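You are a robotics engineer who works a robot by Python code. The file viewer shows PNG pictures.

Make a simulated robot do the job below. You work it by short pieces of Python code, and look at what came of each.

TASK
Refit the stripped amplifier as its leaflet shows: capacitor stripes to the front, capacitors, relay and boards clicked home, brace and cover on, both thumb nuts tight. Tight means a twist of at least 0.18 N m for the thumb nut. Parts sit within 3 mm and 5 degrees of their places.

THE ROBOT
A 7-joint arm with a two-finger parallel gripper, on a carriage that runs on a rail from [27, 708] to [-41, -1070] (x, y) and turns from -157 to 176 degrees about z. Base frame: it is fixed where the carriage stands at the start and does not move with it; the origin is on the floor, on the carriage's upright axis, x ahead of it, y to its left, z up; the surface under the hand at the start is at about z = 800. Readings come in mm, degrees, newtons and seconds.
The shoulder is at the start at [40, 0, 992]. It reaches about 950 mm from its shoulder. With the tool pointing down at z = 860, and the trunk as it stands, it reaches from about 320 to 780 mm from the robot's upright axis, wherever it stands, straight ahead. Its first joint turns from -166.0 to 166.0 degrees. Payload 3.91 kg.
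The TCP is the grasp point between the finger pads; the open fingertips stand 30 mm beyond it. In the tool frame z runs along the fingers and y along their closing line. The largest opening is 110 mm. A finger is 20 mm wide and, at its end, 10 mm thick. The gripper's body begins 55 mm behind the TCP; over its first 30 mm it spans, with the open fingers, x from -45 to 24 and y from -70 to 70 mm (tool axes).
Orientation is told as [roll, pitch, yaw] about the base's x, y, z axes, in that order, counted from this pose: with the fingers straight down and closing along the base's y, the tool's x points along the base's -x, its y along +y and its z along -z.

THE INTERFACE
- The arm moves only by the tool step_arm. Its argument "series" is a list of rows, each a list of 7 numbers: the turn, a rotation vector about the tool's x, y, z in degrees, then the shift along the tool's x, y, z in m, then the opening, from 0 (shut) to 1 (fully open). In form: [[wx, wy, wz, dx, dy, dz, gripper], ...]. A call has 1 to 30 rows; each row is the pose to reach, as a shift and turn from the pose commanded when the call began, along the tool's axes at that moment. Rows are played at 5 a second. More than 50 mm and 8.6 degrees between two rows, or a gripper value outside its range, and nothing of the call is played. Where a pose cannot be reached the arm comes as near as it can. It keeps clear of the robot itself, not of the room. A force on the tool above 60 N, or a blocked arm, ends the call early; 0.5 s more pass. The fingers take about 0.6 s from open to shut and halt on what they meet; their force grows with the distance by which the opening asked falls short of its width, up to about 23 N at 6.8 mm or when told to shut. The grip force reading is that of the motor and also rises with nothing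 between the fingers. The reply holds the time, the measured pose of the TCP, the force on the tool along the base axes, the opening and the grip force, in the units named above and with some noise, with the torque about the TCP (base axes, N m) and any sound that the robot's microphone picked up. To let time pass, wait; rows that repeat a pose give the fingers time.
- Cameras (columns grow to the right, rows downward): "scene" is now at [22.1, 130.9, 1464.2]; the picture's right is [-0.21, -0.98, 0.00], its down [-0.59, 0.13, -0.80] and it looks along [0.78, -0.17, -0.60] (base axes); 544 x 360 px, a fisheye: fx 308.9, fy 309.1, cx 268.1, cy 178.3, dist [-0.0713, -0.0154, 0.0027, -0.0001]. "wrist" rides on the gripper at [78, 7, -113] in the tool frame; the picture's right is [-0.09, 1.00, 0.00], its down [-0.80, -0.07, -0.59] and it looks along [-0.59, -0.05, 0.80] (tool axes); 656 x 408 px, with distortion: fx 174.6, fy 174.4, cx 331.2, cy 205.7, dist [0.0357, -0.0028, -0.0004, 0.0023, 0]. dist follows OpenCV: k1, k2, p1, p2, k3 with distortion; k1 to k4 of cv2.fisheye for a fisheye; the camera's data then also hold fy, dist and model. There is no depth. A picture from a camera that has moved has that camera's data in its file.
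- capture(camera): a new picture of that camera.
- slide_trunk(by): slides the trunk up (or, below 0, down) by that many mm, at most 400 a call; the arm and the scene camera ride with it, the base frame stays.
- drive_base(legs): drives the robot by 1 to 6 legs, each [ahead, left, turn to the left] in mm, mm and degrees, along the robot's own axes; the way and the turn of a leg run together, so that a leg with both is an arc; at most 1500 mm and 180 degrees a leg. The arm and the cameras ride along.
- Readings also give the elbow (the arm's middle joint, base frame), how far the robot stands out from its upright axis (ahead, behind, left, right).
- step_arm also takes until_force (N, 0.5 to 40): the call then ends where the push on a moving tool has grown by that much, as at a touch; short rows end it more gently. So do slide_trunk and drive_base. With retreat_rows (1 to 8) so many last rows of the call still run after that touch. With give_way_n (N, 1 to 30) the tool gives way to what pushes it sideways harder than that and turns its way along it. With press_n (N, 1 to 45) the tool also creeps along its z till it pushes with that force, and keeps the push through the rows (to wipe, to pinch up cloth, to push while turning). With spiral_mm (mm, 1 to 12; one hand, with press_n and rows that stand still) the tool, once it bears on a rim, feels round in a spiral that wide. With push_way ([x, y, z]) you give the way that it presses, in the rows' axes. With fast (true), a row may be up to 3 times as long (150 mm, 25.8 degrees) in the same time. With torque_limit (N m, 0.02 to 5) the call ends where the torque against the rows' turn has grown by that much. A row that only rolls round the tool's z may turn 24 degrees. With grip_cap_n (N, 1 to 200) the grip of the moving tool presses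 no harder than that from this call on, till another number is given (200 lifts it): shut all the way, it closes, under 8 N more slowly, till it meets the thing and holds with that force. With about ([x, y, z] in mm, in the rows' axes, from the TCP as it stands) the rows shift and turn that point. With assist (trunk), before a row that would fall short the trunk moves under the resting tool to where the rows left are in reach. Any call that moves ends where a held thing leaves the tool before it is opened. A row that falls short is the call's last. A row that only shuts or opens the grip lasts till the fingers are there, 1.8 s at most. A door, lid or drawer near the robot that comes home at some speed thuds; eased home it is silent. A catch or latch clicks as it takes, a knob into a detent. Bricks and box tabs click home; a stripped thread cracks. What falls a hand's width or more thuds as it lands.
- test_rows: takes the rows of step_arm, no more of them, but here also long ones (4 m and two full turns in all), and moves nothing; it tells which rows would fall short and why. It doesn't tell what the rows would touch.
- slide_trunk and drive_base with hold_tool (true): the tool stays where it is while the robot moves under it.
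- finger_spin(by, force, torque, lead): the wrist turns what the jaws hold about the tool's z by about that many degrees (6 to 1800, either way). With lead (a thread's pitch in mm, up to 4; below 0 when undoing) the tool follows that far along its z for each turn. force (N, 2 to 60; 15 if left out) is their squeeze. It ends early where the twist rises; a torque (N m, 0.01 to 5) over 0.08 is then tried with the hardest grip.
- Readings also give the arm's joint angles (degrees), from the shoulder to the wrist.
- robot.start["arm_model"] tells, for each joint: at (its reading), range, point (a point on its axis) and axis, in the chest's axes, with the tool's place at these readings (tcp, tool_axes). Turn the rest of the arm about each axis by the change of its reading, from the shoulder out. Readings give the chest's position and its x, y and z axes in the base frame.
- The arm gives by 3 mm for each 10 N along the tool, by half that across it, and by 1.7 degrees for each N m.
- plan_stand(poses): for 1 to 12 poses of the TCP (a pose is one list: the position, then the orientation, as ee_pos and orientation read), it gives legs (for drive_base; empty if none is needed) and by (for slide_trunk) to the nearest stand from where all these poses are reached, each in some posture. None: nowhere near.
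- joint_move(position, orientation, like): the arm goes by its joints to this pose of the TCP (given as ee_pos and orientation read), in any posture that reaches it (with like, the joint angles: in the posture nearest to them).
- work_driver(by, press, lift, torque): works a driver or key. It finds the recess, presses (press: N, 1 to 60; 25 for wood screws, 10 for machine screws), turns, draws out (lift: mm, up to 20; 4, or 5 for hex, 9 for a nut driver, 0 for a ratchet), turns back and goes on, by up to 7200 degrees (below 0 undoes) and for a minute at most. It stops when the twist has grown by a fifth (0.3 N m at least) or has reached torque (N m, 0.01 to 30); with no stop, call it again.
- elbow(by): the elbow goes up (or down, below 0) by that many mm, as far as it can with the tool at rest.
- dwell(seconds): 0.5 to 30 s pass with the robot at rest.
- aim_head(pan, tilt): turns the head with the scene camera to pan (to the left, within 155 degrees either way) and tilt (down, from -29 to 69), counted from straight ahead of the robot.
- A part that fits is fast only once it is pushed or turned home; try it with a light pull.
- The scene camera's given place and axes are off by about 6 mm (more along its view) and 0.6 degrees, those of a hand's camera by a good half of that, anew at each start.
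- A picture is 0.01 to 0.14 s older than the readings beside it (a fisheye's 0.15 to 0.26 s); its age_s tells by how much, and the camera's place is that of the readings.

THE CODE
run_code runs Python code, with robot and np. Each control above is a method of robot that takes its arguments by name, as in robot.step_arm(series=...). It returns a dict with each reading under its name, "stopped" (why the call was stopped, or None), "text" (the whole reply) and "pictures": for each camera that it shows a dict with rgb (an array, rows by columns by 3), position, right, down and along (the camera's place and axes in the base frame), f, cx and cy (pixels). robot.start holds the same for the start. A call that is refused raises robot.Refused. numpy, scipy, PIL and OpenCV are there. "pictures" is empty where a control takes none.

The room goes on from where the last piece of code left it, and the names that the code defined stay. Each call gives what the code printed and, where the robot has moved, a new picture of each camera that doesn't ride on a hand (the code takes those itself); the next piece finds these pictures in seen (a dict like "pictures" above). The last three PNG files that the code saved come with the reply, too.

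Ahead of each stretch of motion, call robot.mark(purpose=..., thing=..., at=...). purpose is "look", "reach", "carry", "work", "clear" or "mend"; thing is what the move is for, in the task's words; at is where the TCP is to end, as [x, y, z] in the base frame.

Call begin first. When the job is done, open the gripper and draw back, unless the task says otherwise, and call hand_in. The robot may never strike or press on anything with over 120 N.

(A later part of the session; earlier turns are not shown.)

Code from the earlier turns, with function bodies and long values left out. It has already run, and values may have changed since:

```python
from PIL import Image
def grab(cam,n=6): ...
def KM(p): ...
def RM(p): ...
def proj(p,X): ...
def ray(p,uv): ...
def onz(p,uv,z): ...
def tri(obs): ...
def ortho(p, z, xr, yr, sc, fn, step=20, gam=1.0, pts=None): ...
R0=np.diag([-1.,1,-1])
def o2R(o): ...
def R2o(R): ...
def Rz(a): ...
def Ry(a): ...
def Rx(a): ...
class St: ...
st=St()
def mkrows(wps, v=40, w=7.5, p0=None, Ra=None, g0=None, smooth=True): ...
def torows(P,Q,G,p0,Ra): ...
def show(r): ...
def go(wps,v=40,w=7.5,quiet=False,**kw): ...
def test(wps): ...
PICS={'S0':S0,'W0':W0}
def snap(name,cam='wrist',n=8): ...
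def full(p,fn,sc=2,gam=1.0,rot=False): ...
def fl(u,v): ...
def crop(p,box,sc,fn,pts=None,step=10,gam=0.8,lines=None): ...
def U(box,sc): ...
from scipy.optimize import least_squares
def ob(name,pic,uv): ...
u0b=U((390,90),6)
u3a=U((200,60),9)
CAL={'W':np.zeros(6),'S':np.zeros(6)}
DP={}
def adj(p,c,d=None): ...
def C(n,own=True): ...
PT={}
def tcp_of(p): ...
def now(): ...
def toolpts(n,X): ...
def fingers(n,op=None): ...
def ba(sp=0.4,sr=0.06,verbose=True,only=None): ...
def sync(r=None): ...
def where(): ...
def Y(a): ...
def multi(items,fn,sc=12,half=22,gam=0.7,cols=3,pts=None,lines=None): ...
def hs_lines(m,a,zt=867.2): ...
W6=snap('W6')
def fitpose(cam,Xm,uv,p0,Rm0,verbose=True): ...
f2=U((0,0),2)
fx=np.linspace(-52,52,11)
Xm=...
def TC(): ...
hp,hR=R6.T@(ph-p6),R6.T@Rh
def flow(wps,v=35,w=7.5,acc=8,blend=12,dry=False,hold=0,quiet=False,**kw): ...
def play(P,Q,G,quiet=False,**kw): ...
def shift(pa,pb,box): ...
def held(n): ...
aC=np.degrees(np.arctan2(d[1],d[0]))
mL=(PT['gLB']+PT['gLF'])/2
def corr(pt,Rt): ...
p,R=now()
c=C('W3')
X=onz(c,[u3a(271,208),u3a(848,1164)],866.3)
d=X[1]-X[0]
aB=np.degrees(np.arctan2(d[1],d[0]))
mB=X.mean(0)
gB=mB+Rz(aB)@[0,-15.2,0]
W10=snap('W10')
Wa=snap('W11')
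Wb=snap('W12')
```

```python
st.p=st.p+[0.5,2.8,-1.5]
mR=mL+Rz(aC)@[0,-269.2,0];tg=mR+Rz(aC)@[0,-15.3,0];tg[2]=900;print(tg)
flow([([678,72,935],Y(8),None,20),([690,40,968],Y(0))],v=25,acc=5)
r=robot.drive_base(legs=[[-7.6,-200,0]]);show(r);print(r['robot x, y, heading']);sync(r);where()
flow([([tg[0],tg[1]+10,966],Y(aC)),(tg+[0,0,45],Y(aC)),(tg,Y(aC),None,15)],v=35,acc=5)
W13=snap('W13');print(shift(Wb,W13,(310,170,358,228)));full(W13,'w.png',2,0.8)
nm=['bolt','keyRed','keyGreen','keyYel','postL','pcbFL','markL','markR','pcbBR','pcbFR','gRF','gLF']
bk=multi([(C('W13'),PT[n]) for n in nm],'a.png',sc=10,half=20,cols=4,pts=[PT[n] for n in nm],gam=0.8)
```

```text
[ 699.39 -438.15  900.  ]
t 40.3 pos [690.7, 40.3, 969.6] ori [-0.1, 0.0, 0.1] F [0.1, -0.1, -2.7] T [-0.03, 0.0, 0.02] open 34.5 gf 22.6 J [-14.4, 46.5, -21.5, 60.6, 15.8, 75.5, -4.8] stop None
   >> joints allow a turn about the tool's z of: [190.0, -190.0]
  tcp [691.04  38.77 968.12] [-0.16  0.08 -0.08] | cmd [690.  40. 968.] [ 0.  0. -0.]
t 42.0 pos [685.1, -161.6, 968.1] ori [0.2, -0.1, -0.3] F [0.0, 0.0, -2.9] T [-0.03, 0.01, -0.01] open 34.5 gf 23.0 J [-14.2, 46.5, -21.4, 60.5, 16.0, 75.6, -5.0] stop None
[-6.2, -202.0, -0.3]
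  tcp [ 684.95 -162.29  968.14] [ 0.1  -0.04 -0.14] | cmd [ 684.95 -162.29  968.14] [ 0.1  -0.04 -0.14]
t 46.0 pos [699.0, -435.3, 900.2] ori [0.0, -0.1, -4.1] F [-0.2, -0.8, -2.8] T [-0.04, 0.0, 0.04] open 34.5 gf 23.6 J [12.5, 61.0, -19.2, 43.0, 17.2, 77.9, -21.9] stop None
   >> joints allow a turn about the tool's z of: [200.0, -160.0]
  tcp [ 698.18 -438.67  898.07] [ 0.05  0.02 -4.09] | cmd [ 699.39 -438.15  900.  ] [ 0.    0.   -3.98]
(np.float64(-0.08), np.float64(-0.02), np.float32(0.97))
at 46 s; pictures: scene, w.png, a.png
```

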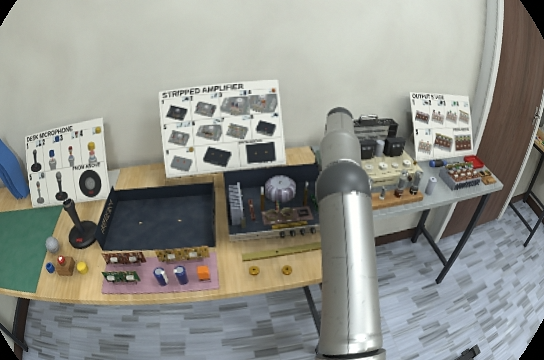

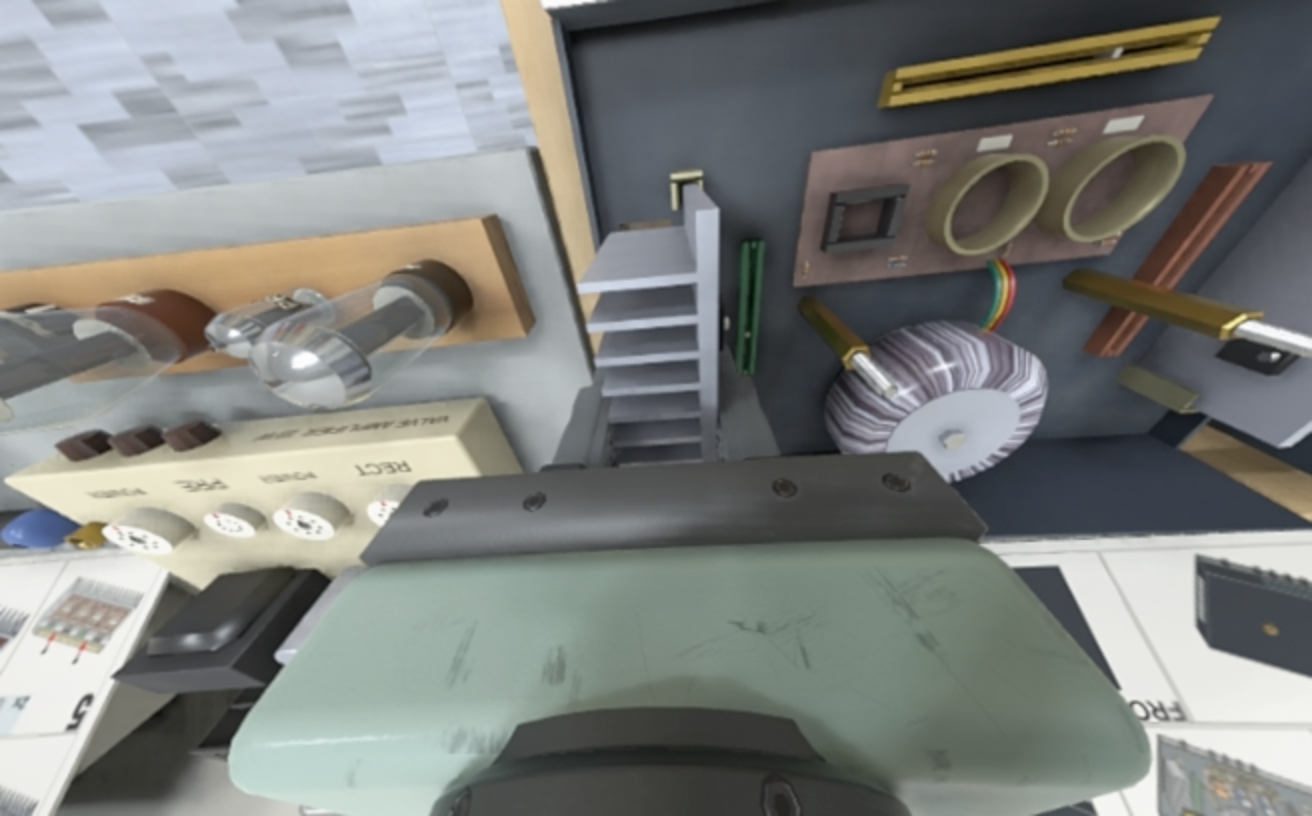

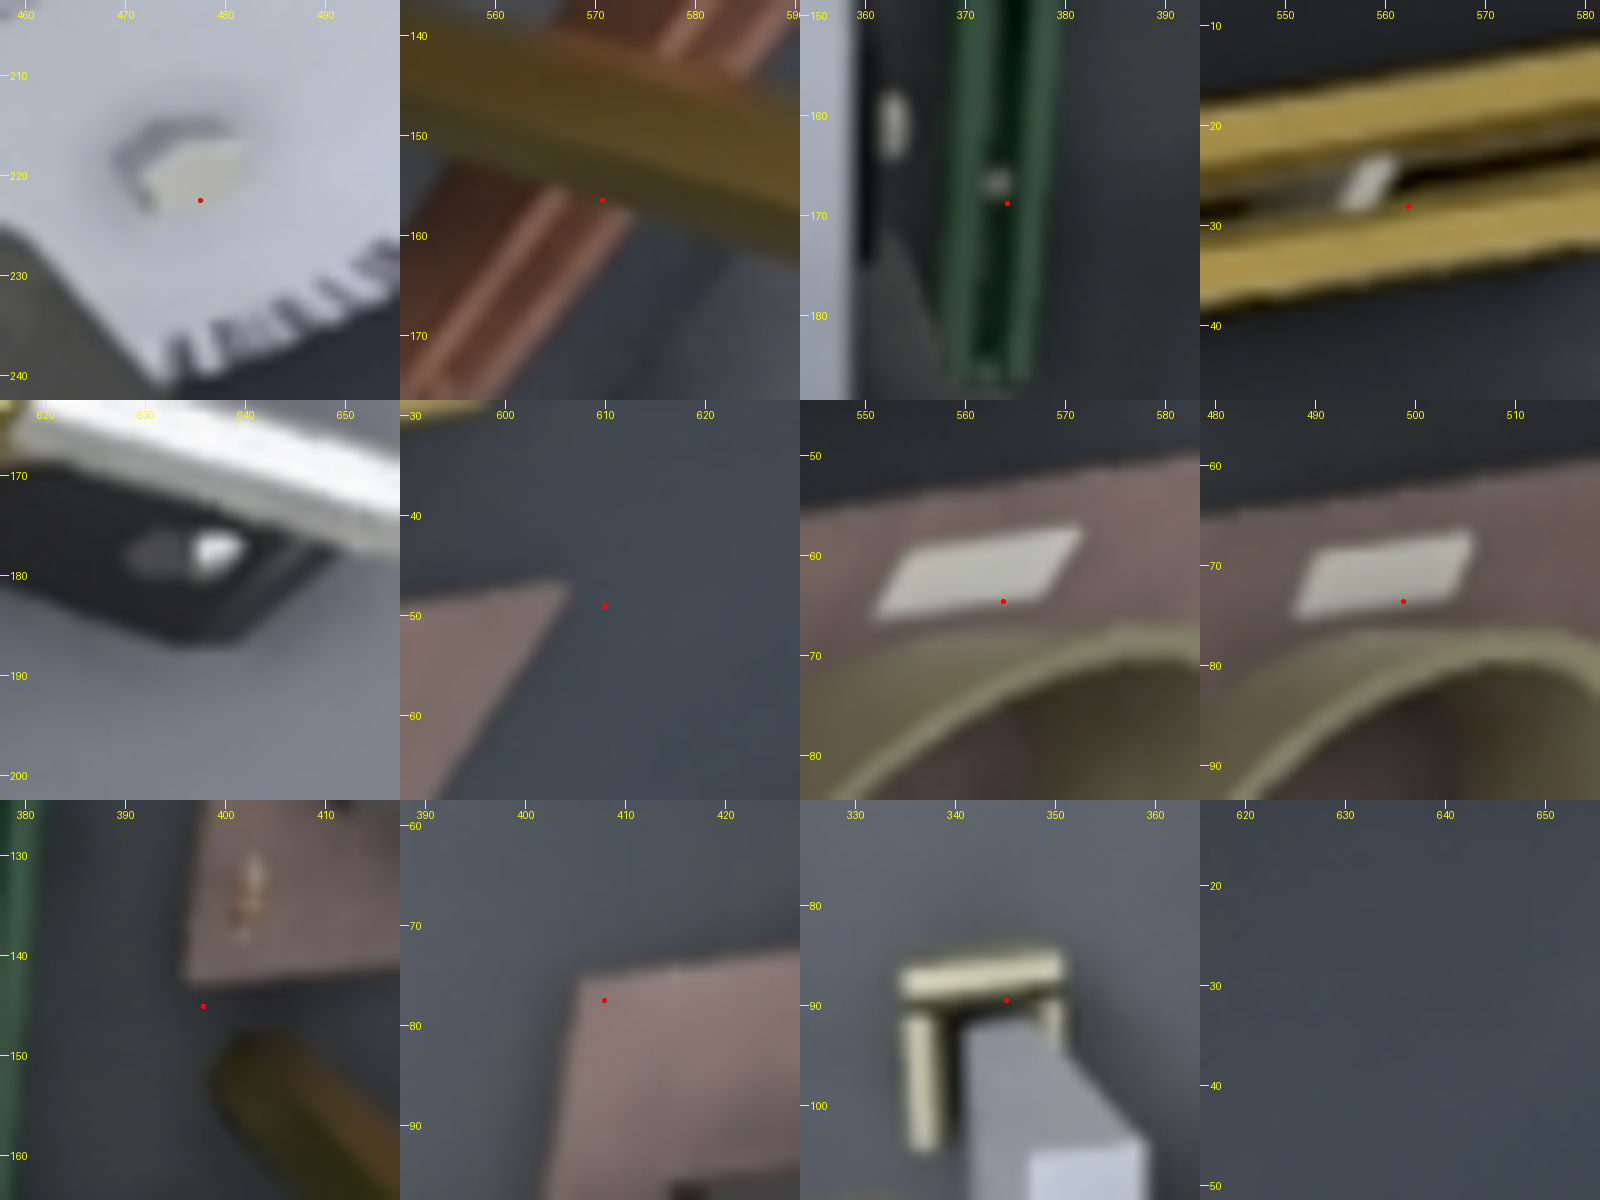

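```python
def reg(n,obs,sp=3,sr=0.15):
    X=np.array([PT[k] for k in obs]);uv=np.array(list(obs.values()))
    f=lambda d:np.r_[(proj(adj(PICS[n],CAL[n[0]],d),X)-uv).ravel()/0.3,d[:3]/sr,d[3:]/sp]
    s=least_squares(f,np.zeros(6),loss='soft_l1',f_scale=2);DP[n]=s.x;print(n,'reg',s.x,'res',np.abs(s.fun[:-6]*.3).mean().round(2),np.abs(s.fun[:-6]*.3).max().round(2))
o13={n:bk(*q) for n,q in dict(bolt=(192,178),keyGreen=(998,184),keyYel=(1368,184),pcbFL=(572,580),markL=(979,573),markR=(1383,575),pcbBR=(184,983),pcbFR=(581,978),gRF=(982,974)).items()}
reg('W13',o13)
u12=U((230,40),6)
ph,Rh=fitpose(TC(),Xm[:-1]+[[fx[4],-33,0]],[u12(*q) for q in[(743,387),(692,314),(353,626),(449,458),(380,746),(404,847),(426,940),(711,593),(446,1022)]],hp,hR)
p,R=held('W13')
ends=p+(ph+np.array([[-66.5,0,-64.5],[66.5,0,-64.5]])@Rh.T)@R.T
mR=PT['gRF']+Rz(aC)@[68.8,0,0]
e=(ends-mR)@Rz(aC);print(e)
```

```text
W13 reg [ 0.02  0.25 -0.11  2.53  1.29  2.07] res 0.28 0.62
fit [  0.33  15.64 -21.05] [179.97  -0.09 179.58] res 0.26 0.68 sd [0.16 0.13 0.14 0.1  0.12 0.26]
[[-66.46   0.86  11.58]
 [ 66.54   1.29  10.73]]
at 46 s; pictures: none, as the robot has not moved
```

```python
p,R=now();tg=p+Rz(aC)@[0,-1.1,0];Rt=Rz(-0.18)@R
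q,S=corr([tg[0],tg[1],890],Rt)
flow([(q,S)],v=8,acc=4);print('want',tg,R2o(Rt))
q,S=corr([tg[0],tg[1],882],Rt);q[:2]=(q[:2]+st.p[:2])/2
go([(q,None,None,3),([q[0],q[1],858],None,None,5)],until_force=6);where()
```

```text
t 47.6 pos [699.0, -437.6, 892.6] ori [0.0, -0.1, -4.1] F [0.1, 0.6, -2.3] T [-0.01, 0.05, 0.03] open 34.5 gf 22.8 J [12.4, 61.0, -19.1, 44.2, 17.2, 76.7, -22.2] stop None
   >> joints allow a turn about the tool's z of: [200.0, -160.0]
  tcp [ 698.44 -437.36  892.35] [ 0.04  0.03 -4.16] | cmd [ 699.31 -439.24  891.93] [ 0.    0.   -4.16]
want [ 698.1  -439.77  898.07] [ 0.05  0.02 -4.27]
t 49.1 pos [699.2, -439.3, 886.1] ori [0.0, -0.1, -4.2] F [2.5, -0.5, -0.8] T [0.02, -0.03, -0.04] open 34.5 gf 22.9 J [12.6, 61.5, -18.9, 44.3, 17.2, 76.1, -22.2] stop stopped in row 5: the force on the tool changed by as much as was asked; the commanded pose now lies on the row's line, as far along as the tool got
   >> joints allow a turn about the tool's z of: [200.0, -160.0] | stopped in row 5: the force on the tool changed by as much as was asked; the commanded pose now lies on the row's line, as far along as the tool got
  tcp [ 698.06 -441.03  887.14] [ 0.04 -0.03 -4.2 ] | cmd [ 698.06 -441.03  887.14] [ 0.04 -0.03 -4.2 ]
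at 49 s; pictures: scene
```

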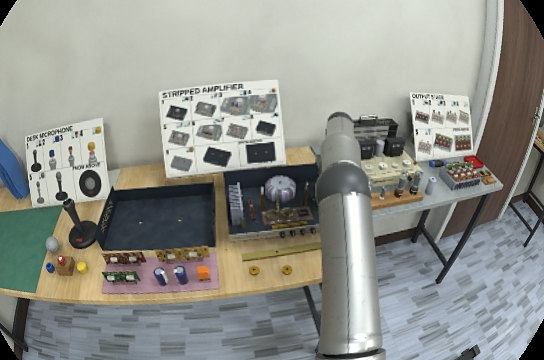

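```python
W14=snap('W14');print(shift(W13,W14,(310,170,358,228)),shift(W13,W14,(285,110,358,170)))
DP['W14']=DP['W13']
nm=['bolt','keyGreen','keyYel','pcbFL','markL','markR','pcbBR','pcbFR','gRF']
bk=multi([(C('W14'),PT[n]) for n in nm]+[(C('W9'),(345,97))],'a.png',sc=10,half=20,cols=4,pts=[PT[n] for n in nm],gam=0.8)
```

```text
(np.float64(-0.07), np.float64(0.0), np.float32(1.0)) (np.float64(-0.66), np.float64(0.15), np.float32(0.98))
at 49 s; pictures: a.png
```

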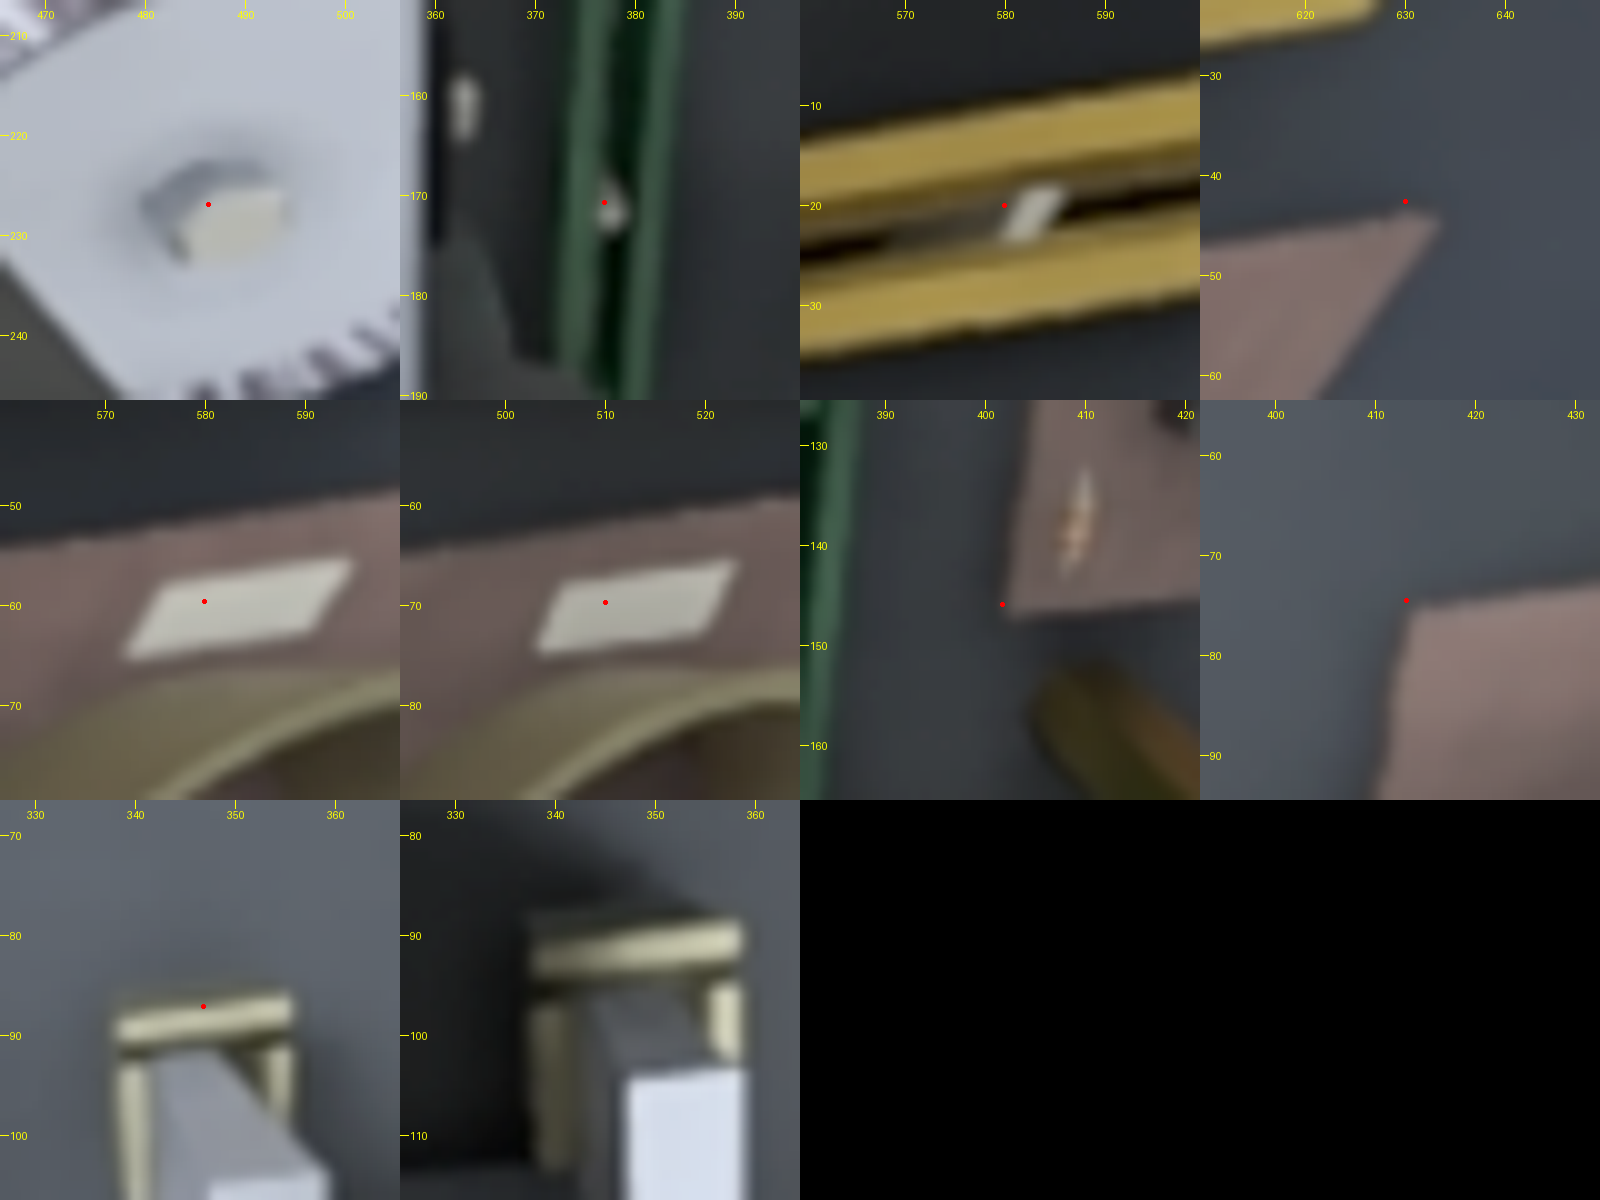

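```python
o14={n:bk(*q) for n,q in dict(bolt=(233,225),keyGreen=(612,214),keyYel=(1034,213),pcbFL=(1443,214),markL=(238,608),markR=(636,608),pcbBR=(1008,617),pcbFR=(1411,610),gRF=(204,1019)).items()}
reg('W14',o14)
for n in ('W1','W3','W4','W5','W6','W8','W13','W14'):
    p,R=held(n);print(n,p,R2o(R),'cam-',tcp_of(PICS[n])[0]-p,'ee-',PICS[n]['ee'][0]-p)
p,R=held('W14')
ends=p+(ph+np.array([[-66.5,0,-64.5],[66.5,0,-64.5]])@Rh.T)@R.T
e=(ends-mR)@Rz(aC);print(e)
```

```text
W14 reg [ 0.    0.33 -0.11  2.12  1.3  -0.18] res 0.32 0.9
W1 [ 697.18 -251.61  996.26] [  0.11 -24.73   0.11] cam- [ 0.51 -0.19  0.07] ee- [-0.18  1.61  2.04]
W3 [692.78 165.39 975.22] [ 0.17 -0.15 -3.86] cam- [-0.18 -0.07  0.71] ee- [-0.28  0.81 -1.42]
W4 [687.7  152.42 860.56] [ 0.08  0.29 -9.88] cam- [-0.18 -0.18 -0.78] ee- [2.2  1.58 0.94]
W5 [689.72 145.82 952.85] [  0.11   0.14 -15.32] cam- [ 0.19 -0.31  0.27] ee- [1.38 1.28 1.15]
W6 [687.81 152.79 854.56] [ 0.1   0.17 -9.92] cam- [ 0.21  0.27 -0.04] ee- [0.49 1.51 0.74]
W8 [ 723.02 -140.6   903.79] [ -0.07   0.25 176.24] cam- [-0.26  0.28  0.11] ee- [-2.02  0.5  -0.79]
W13 [ 700.2  -437.48  899.79] [ 0.05  0.27 -4.2 ] cam- [-2.02 -1.19 -1.73] ee- [-1.2   2.18  0.41]
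W14 [ 699.52 -439.89  886.52] [ 0.01  0.29 -4.31] cam- [-1.46 -1.15  0.62] ee- [-0.32  0.59 -0.42]
[[-66.95  -1.5   -1.69]
 [ 66.04  -1.3   -2.58]]
at 49 s; pictures: none, as the robot has not moved
```

```python
q=st.p+[0.7,1.2,0]
go([(q,None),(q+[0,0,-6],None,None,3),([q[0],q[1],858],None,None,5)],until_force=8);where()
```

```text
t 51.0 pos [698.8, -437.5, 858.3] ori [0.0, -0.1, -4.2] F [3.4, 0.0, -0.7] T [-0.09, -0.03, -0.02] open 34.5 gf 23.2 J [12.4, 62.8, -18.5, 46.2, 17.3, 72.8, -22.4] stop None
   >> joints allow a turn about the tool's z of: [200.0, -160.0]
  tcp [ 699.11 -439.43  857.29] [ 0.14 -0.   -4.21] | cmd [ 698.76 -439.83  858.  ] [ 0.04 -0.03 -4.2 ]
at 51 s; pictures: scene
```

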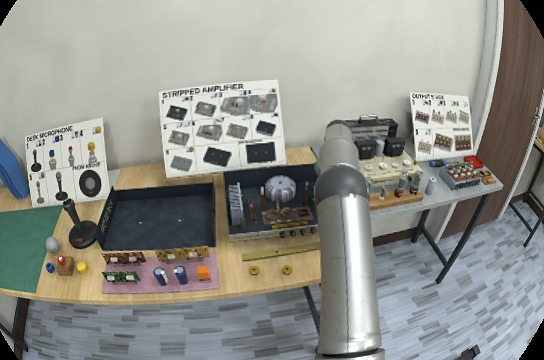

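```python
go([(st.p+[1,0,-5],None),(st.p+[1,0,-5],None)]);p,R=where()
print('cap1 top',onz(C('W0'),u0b(672,298),858),onz(C('W0'),u0b(672,298),850),'cap2',onz(C('W0'),u0b(472,311),858))
```

```text
t 51.5 pos [698.8, -437.2, 858.0] ori [-0.5, -0.1, -4.3] F [-1.3, 1.2, 8.8] T [-0.25, 0.11, -0.03] open 34.5 gf 23.0 J [12.2, 63.0, -18.7, 46.1, 17.0, 72.7, -22.1] stop None
   >> joints allow a turn about the tool's z of: [200.0, -160.0]
  tcp [ 699.05 -437.79  857.34] [-0.55 -0.13 -4.19] | cmd [ 699.76 -439.83  853.  ] [ 0.04 -0.03 -4.2 ]
cap1 top [492.56  93.55 858.  ] [495.55 100.61 850.  ] cap2 [490.58  39.58 858.  ]
at 52 s; pictures: scene
```

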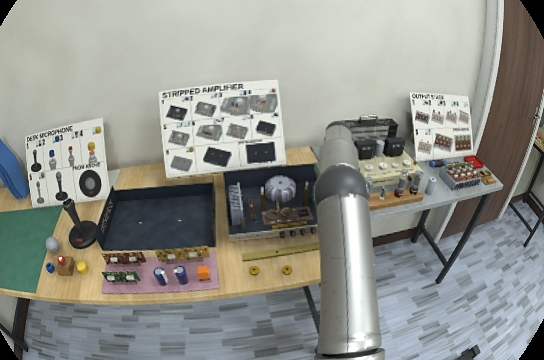

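```python
robot.mark(purpose='clear',thing='heat sink',at=[p[0],p[1],935])
go([(st.p+[0,0.5,5],None,50)])
flow([([st.p[0],st.p[1],915],None,50)],v=30,acc=12,quiet=True)
robot.mark(purpose='reach',thing='capacitor',at=[496,102,850])
flow([([670,-400,955],Y(3),52),([520,40,950],Y(78),56),([496,104,915],Y(88),56)],v=45,w=8.4,acc=12,blend=20)
W15=snap('W15');S15=snap('S15','scene');full(W15,'w.png',2,0.8);crop(C('W15'),(250,10,420,220),6,'b.png')
```

```text
t 52.3 pos [700.0, -437.7, 857.8] ori [-0.2, -0.3, -4.2] F [0.3, 0.9, 3.4] T [-0.03, 0.01, -0.02] open 50.0 gf 0.0 J [12.3, 63.0, -18.5, 45.9, 17.2, 72.9, -22.2] stop None
   >> joints allow a turn about the tool's z of: [200.0, -160.0]
  tcp [ 700.96 -438.69  912.95] [ 0.   -0.04 -4.19] | cmd [ 699.76 -439.33  915.  ] [ 0.04 -0.03 -4.2 ]
t 58.0 pos [498.1, 105.6, 915.9] ori [-0.1, 0.2, 88.1] F [-0.3, 0.8, -0.7] T [-0.01, 0.03, -0.01] open 56.3 gf 0.1 J [-30.9, 33.1, 3.9, 91.0, -2.9, 56.0, -52.6] stop None
   >> joints allow a turn about the tool's z of: [270.0, -160.0]
  tcp [497.71 105.06 915.02] [-0.06  0.28 88.09] | cmd [496. 104. 915.] [ 0.  0. 88.]
at 58 s; pictures: scene, w.png, b.png
```

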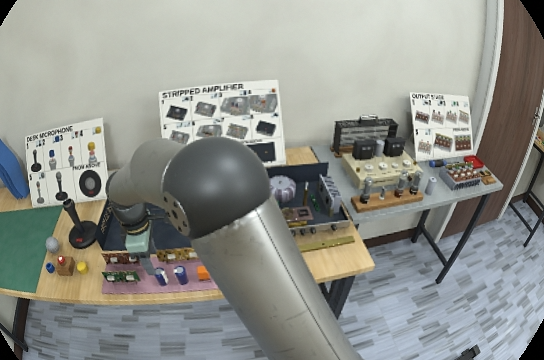

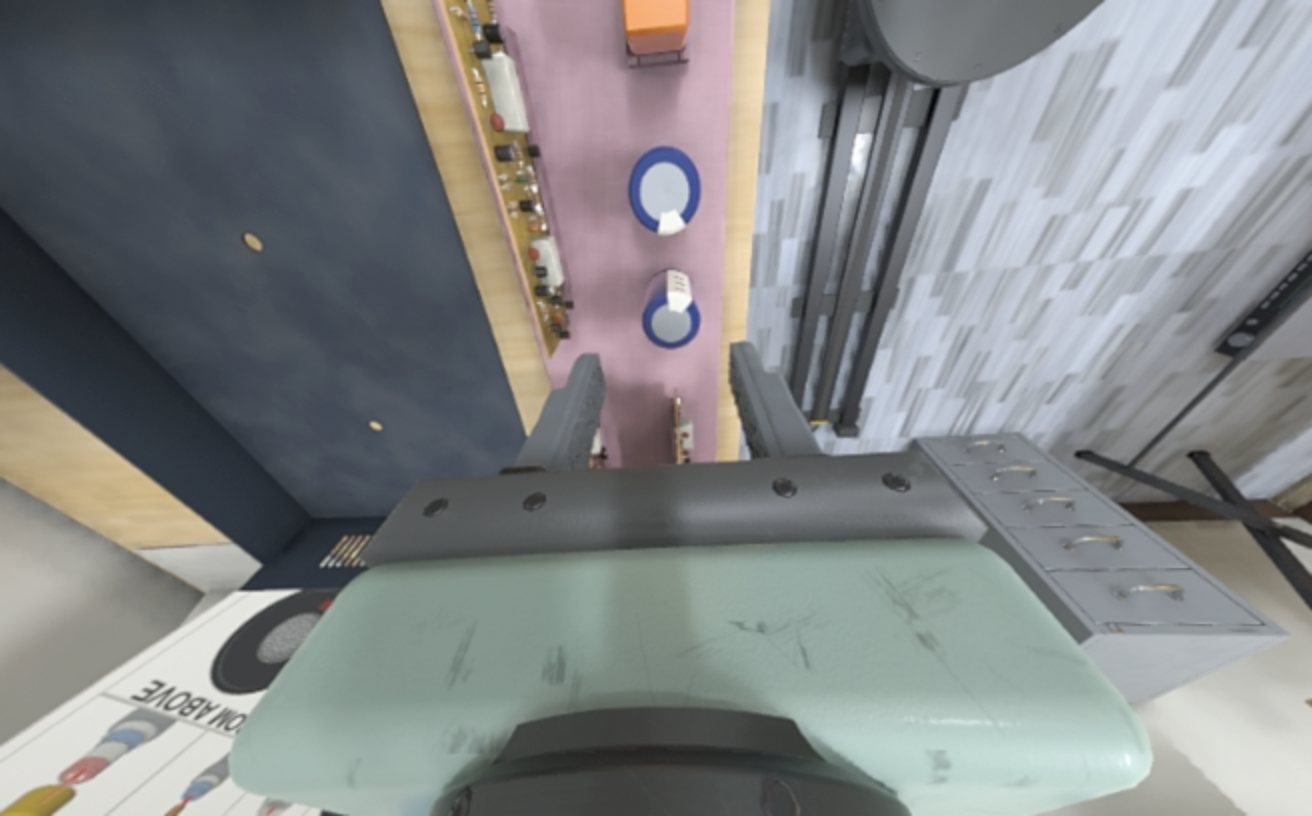

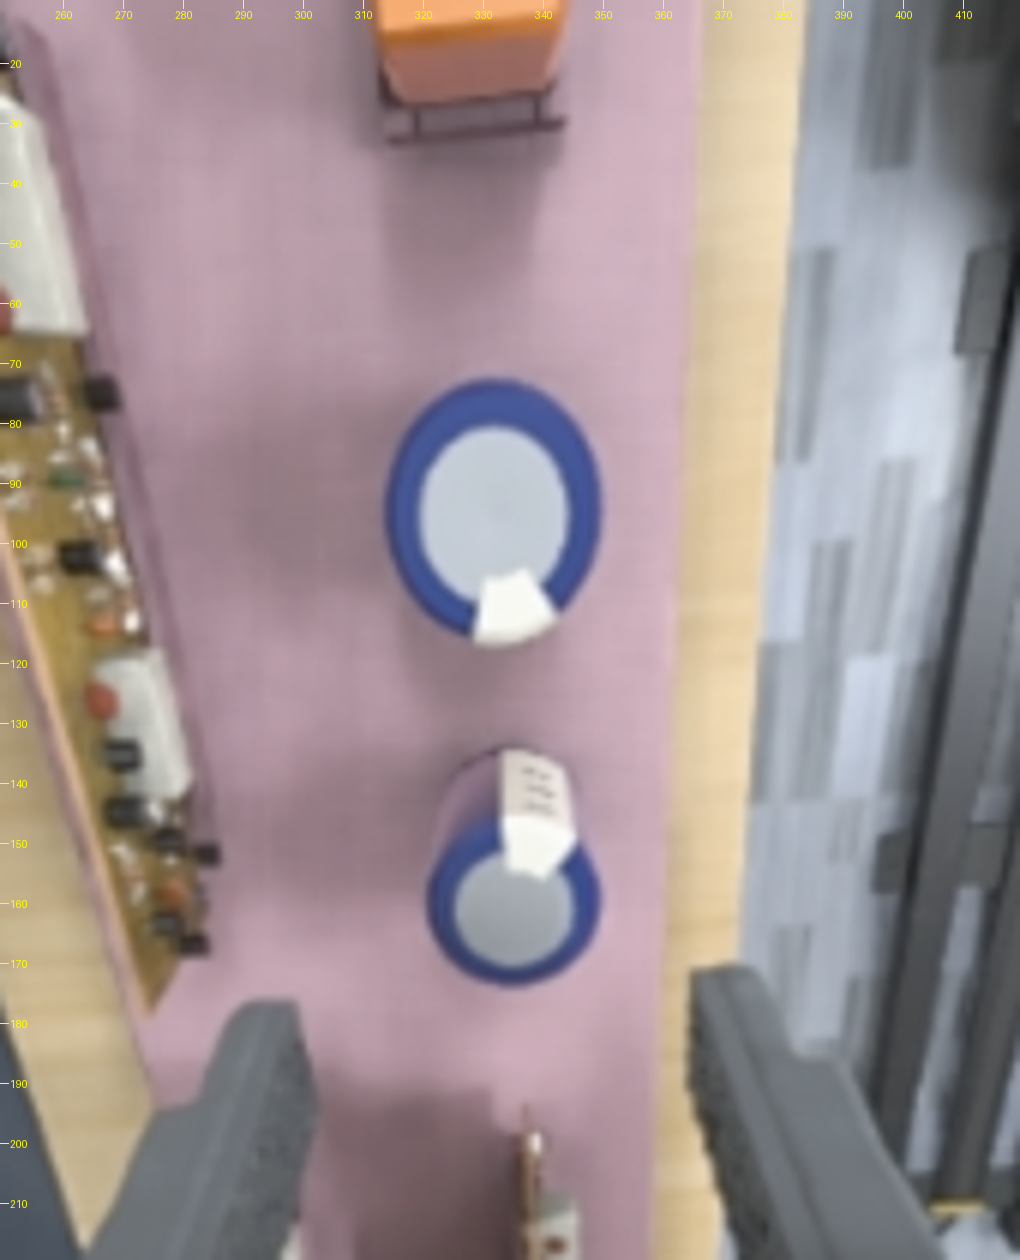

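```python
u15=U((250,10),6)
ob('cap1','W15',u15(514.5,908));ob('cap1','W0',u0b(672,298));ob('cap2','W15',u15(495,517));ob('cap2','W0',u0b(470,311))
ob('covHoleR','W15',f2(253,242));ob('covHoleL','W15',f2(376,426))
for n,o in(('W13',o13),('W14',o14)):
    for k,v in o.items(): ob(k,n,v)
ob('spot1','W10',f2(362,56));ob('covHoleR','W10',U((230,40),6)(480,851));ob('markL','W10',f2(52,158))
ba(sp=0.8,sr=0.08,only=('cap','g','key','post','mark','pcb','cov','spot'))
zc=(PT['cap1'][2]+PT['cap2'][2])/2
ortho(C('W15'),zc,(465,530),(15,130),12,'a.png',10)
ims=[ortho(C(n),831,(635,705),(-370,-210),9,'/tmp/t.bmp',10,0.8) for n in('W1','W13')]
o=Image.new('RGB',(ims[0].width,ims[0].height*2));o.paste(ims[0],(0,0));o.paste(ims[1],(0,ims[0].height));o.save('b.png')
```

```text
calW [ 0.01 -0.16 -0.21 -0.17 -1.    2.67] +- [0.08 0.06 0.06 0.27 0.34 0.58] calS [ 0. -0.  0.  0.  0. -0.]
finger err [0.49 0.45] [-0.11  0.1 ]
W0 [-0.01 -0.03 -0.   -0.13  0.02  0.71] rms 0.17 worst keyGreen 0.45
W1 [-0.02  0.04 -0.01 -1.49 -0.09 -0.16] rms 0.16 worst bolt 0.36
W10 [ 0.04 -0.01  0.04  0.42  0.6  -0.41] rms 0.06 worst covHoleR 0.1
W13 [ 0.04 -0.02 -0.03  0.6   0.26  1.72] rms 0.13 worst pcbBR 0.22
W14 [ 0.01  0.02 -0.03  0.12  0.22 -0.53] rms 0.17 worst bolt 0.26
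W15 [-0.02 -0.01  0.    0.46 -0.38  0.11] rms 0.08 worst cap2 0.11
W3 [ 0.11  0.01  0.02  0.25 -0.37 -0.99] rms 0.18 worst hsB_f2 0.43
W4 [-0.06  0.01  0.02 -0.04  0.46  0.93] rms 0.24 worst hsB_f4 0.55
W5 [-0.01  0.02  0.03 -0.22  0.24 -0.45] rms 0.24 worst hsB_near 0.54
W6 [-0.01 -0.04 -0.07 -0.44 -0.16 -0.02] rms 0.23 worst hsB_f4 0.5
W8 [ 0.02 -0.02  0.02  0.12 -0.88 -0.39] rms 0.2 worst pcbBR 0.46
markL [ 648.25 -239.03  814.47] [0.4 0.4 0.7]
markR [ 644.85 -286.99  814.48] [0.4 0.4 0.7]
spot1 [585.58 -86.04 798.6 ] [0.4 0.6 0.9]
spot2 [ 573.39 -168.82  798.24] [0.5 0.8 0.9]
spot3 [ 570.4  -241.01  798.32] [0.5 0.9 0.9]
pcbFL [ 644.55 -210.21  813.5 ] [0.4 0.4 0.7]
pcbFR [ 633.8  -362.59  813.91] [0.5 0.5 0.8]
pcbBL [ 702.93 -214.13  814.29] [0.5 0.5 0.8]
pcbBR [ 691.93 -366.54  814.08] [0.5 0.5 0.8]
keyRed [ 734.2  -189.18  818.03] [0.5 0.5 0.8]
keyGreen [ 714.   -392.14  818.15] [0.6 0.5 0.8]
keyYel [ 624.39 -257.34  818.15] [0.4 0.4 0.7]
postL [ 713.63 -221.86  902.7 ] [0.5 0.4 0.7]
covNL_bot [639.02 306.14 798.78] [0.7 1.2 1.9]
covNL_top [638.43 307.13 870.62] [0.6 1.3 1.7]
gLF [ 650.02 -149.73  844.32] [0.4 0.5 0.7]
gLB [ 787.38 -159.61  844.25] [0.4 0.5 0.8]
covHoleL [745.74 179.31 798.82] [0.6 0.5 0.9]
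gRF [ 631.07 -419.32  843.69] [0.5 0.5 0.8]
covHoleR [732.02  43.9  798.94] [0.5 0.5 0.8]
cap1 [493.97  96.69 854.07] [0.6 1.2 2.1]
cap2 [490.97  40.8  855.21] [0.6 0.6 1.6]
at 58 s; pictures: a.png, b.png
```

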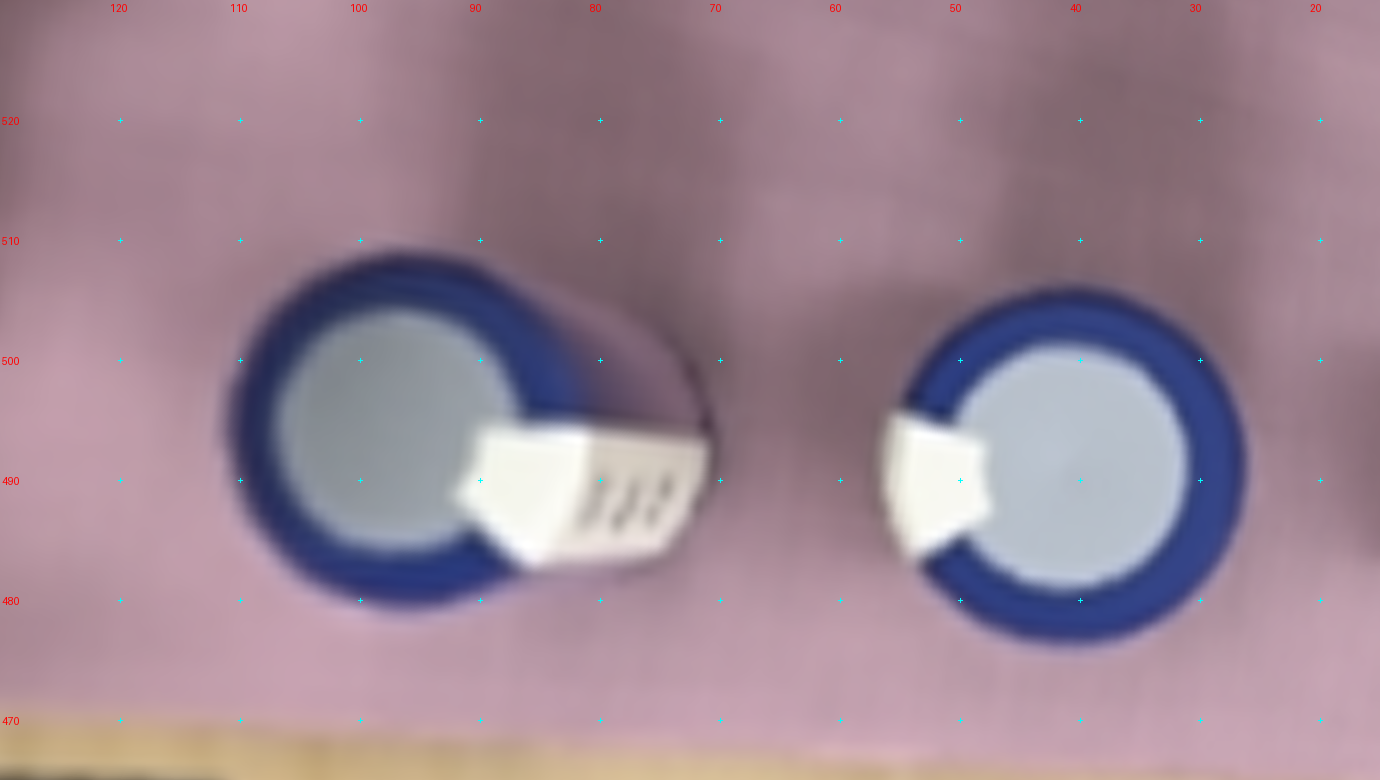

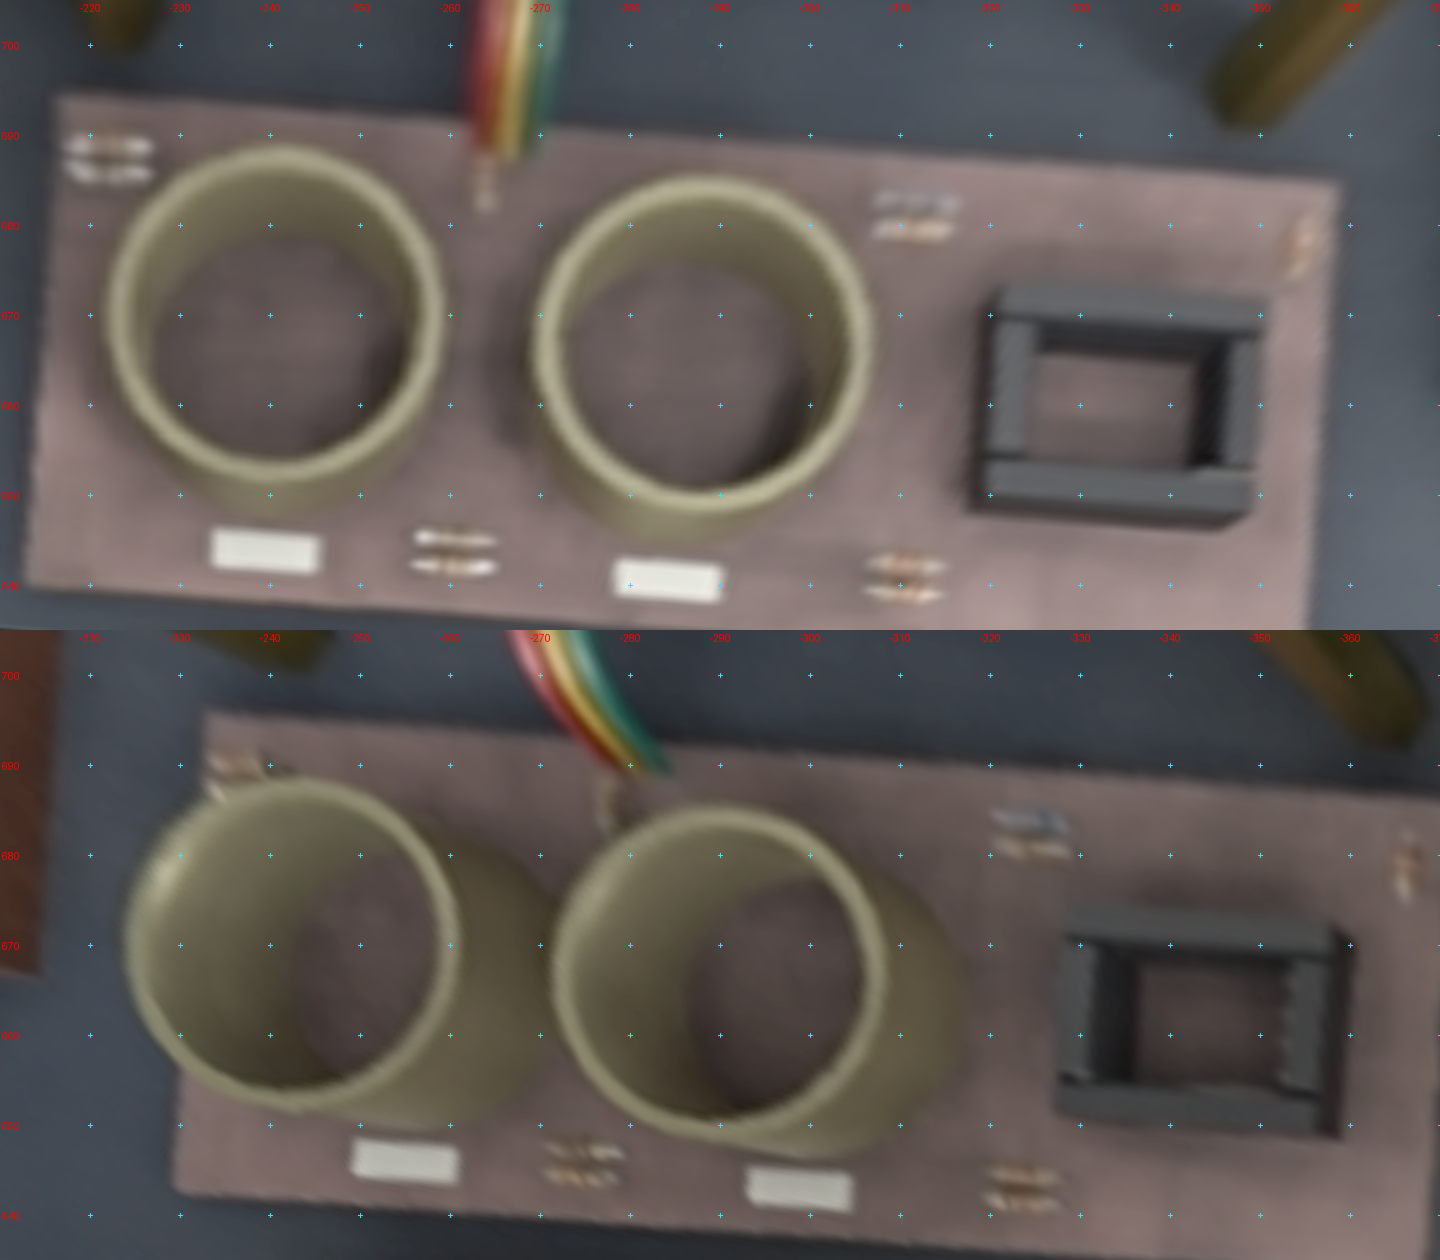

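```python
aC=-4.05
colL=np.array([670.9,-240.7,829.2]);colR=np.array([667.5,-288.4,829.2]);sock=np.array([663.8,-338.3,822.4])
def est():
    p,R=now();e=np.array(st.last['ee_pos'])-[0,1.0,0];return (p+e)/2,R
def corr(pt,Rt):
    p,R=est();return st.p+(np.array(pt,float)-p),Rt@R.T@st.R
g1=np.array([494.2,96.6,853.5])
q,S=corr(g1,Y(88))
flow([(q+[0,0,32],S,50),(q,S,48)],v=25,acc=10)
go([(st.p,None,0)]);where()
Wa=snap('W16');full(Wa,'w.png',2,0.8)
robot.mark(purpose='carry',thing='capacitor',at=[671,-241,863])
flow([(st.p+[0,0,18],None)],v=10,acc=4)
Wb=snap('W17');print(shift(Wa,Wb,(315,160,352,215)));crop(C('W17'),(270,120,400,240),9,'b.png')
```

```text
t 59.4 pos [491.8, 97.1, 850.2] ori [-0.3, -0.3, 88.1] F [-0.7, 0.5, 0.4] T [-0.01, -0.03, 0.0] open 48.8 gf 0.1 J [-30.0, 36.9, 4.1, 96.4, -3.2, 46.6, -52.9] stop None
   >> joints allow a turn about the tool's z of: [270.0, -160.0]
  tcp [492.53  95.99 850.48] [-0.19 -0.19 88.13] | cmd [492.3   95.77 853.04] [ 0.06 -0.28 87.91]
t 60.3 pos [492.0, 97.4, 850.3] ori [-0.2, -0.3, 88.1] F [-0.1, -0.8, -0.7] T [0.03, 0.01, 0.0] open 29.3 gf 23.3 J [-29.9, 37.0, 4.1, 96.2, -3.1, 46.7, -52.9] stop None
   >> mean force: [-0.25, -0.01, 0.19] | joints allow a turn about the tool's z of: [270.0, -160.0]
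  tcp [492.73  96.01 850.1 ] [-0.04 -0.29 88.14] | cmd [492.3   95.77 853.04] [ 0.06 -0.28 87.91]
t 61.6 pos [494.7, 98.0, 870.9] ori [0.0, -0.3, 88.1] F [-0.1, 0.2, -1.2] T [0.01, 0.06, 0.01] open 29.3 gf 23.0 J [-29.8, 35.4, 4.4, 95.3, -3.1, 49.1, -52.9] stop None
   >> joints allow a turn about the tool's z of: [270.0, -160.0]
  tcp [494.28  97.2  868.86] [-0.02 -0.19 88.06] | cmd [492.3   95.77 871.04] [ 0.06 -0.28 87.91]
(np.float64(-0.04), np.float64(0.03), np.float32(0.99))
at 62 s; pictures: scene, w.png, b.png
```

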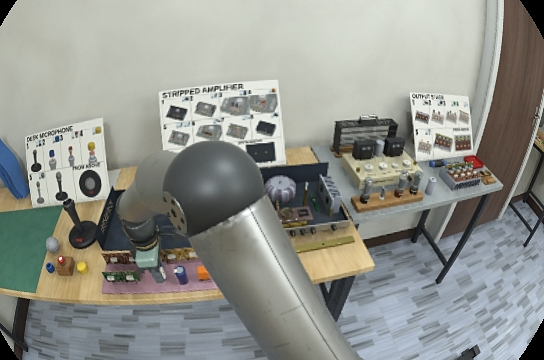

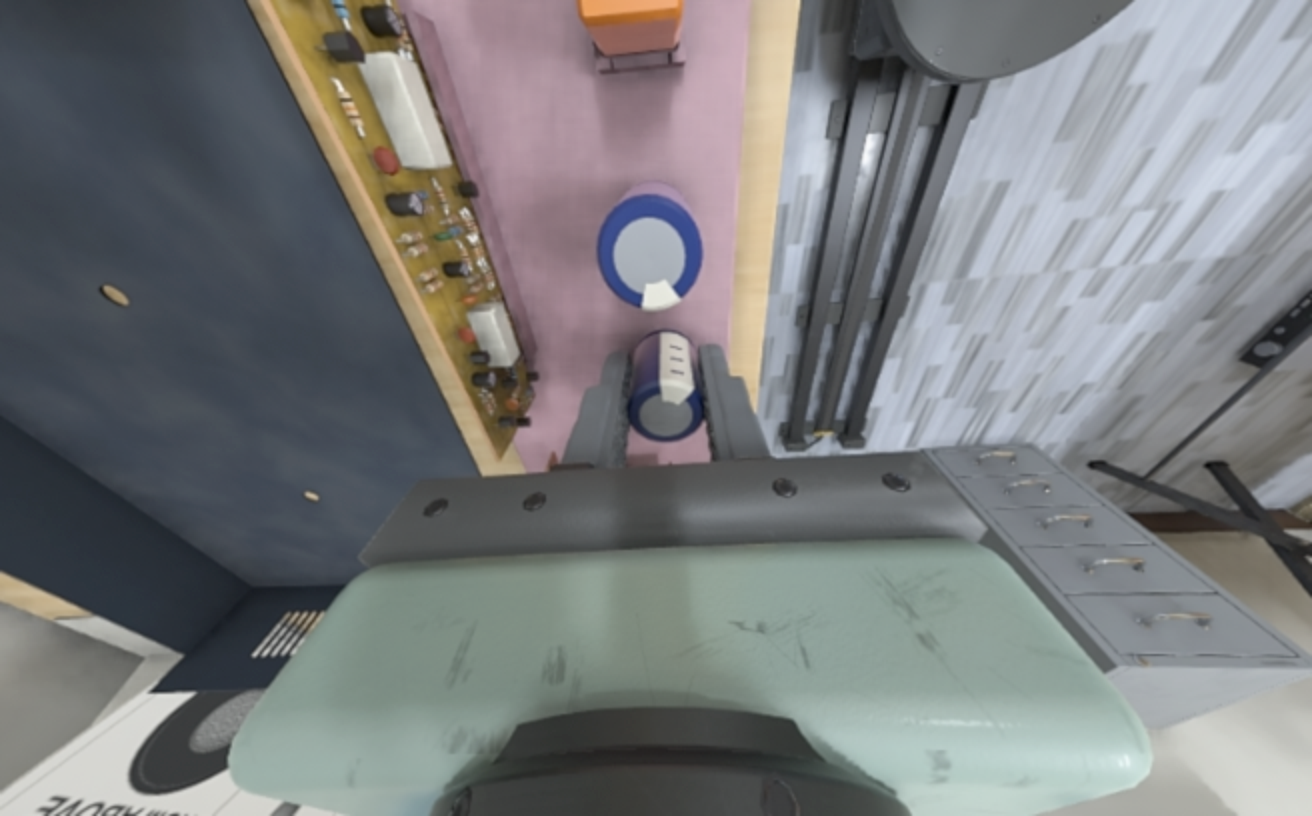

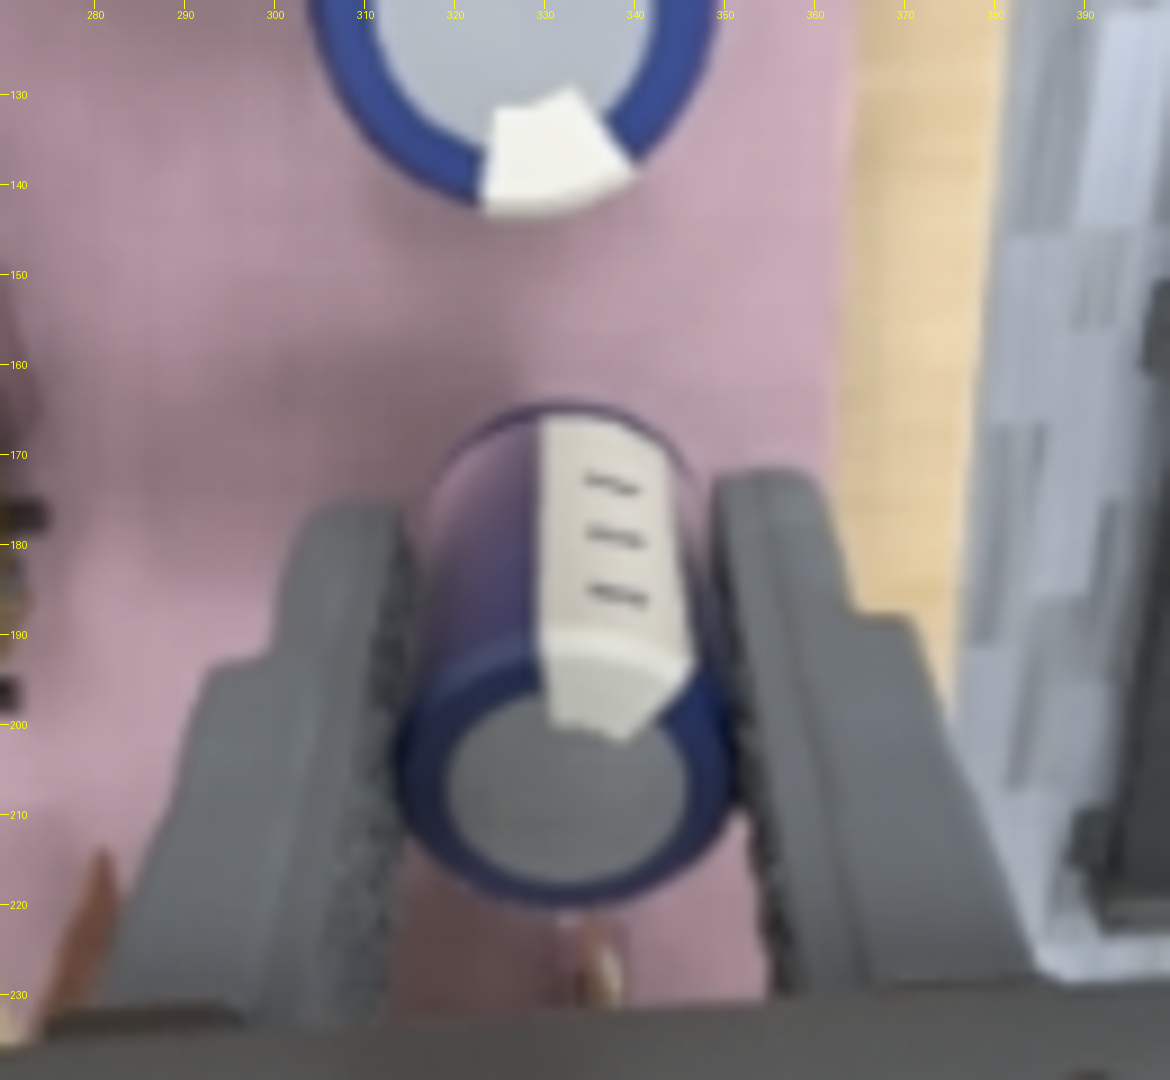

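```python
def HC(n):
    # camera in a 'hand' frame: origin TCP, axes as base for yaw 0 (z up)
    t=TC();q=dict(PICS[n]);q['position']=R0@t['position'];q['right'],q['down'],q['along']=(R0@RM(t)).T;return q
def circ(c,r,a0=0,a1=360): 
    t=np.radians(np.linspace(a0,a1,25));return np.array(c,float)+np.c_[r*np.cos(t),r*np.sin(t),0*t]
ortho(HC('W17'),4.4,(-40,25),(-30,30),14,'a.png',5)
crop(HC('W17'),(290,150,380,235),12,'b.png',lines=[circ([0.6,0,4.4],15),circ([0.6,0,4.4],10.2),circ([0.6,0,-45.6],15,90,270)])
```

```text
at 62 s; pictures: a.png, b.png
```

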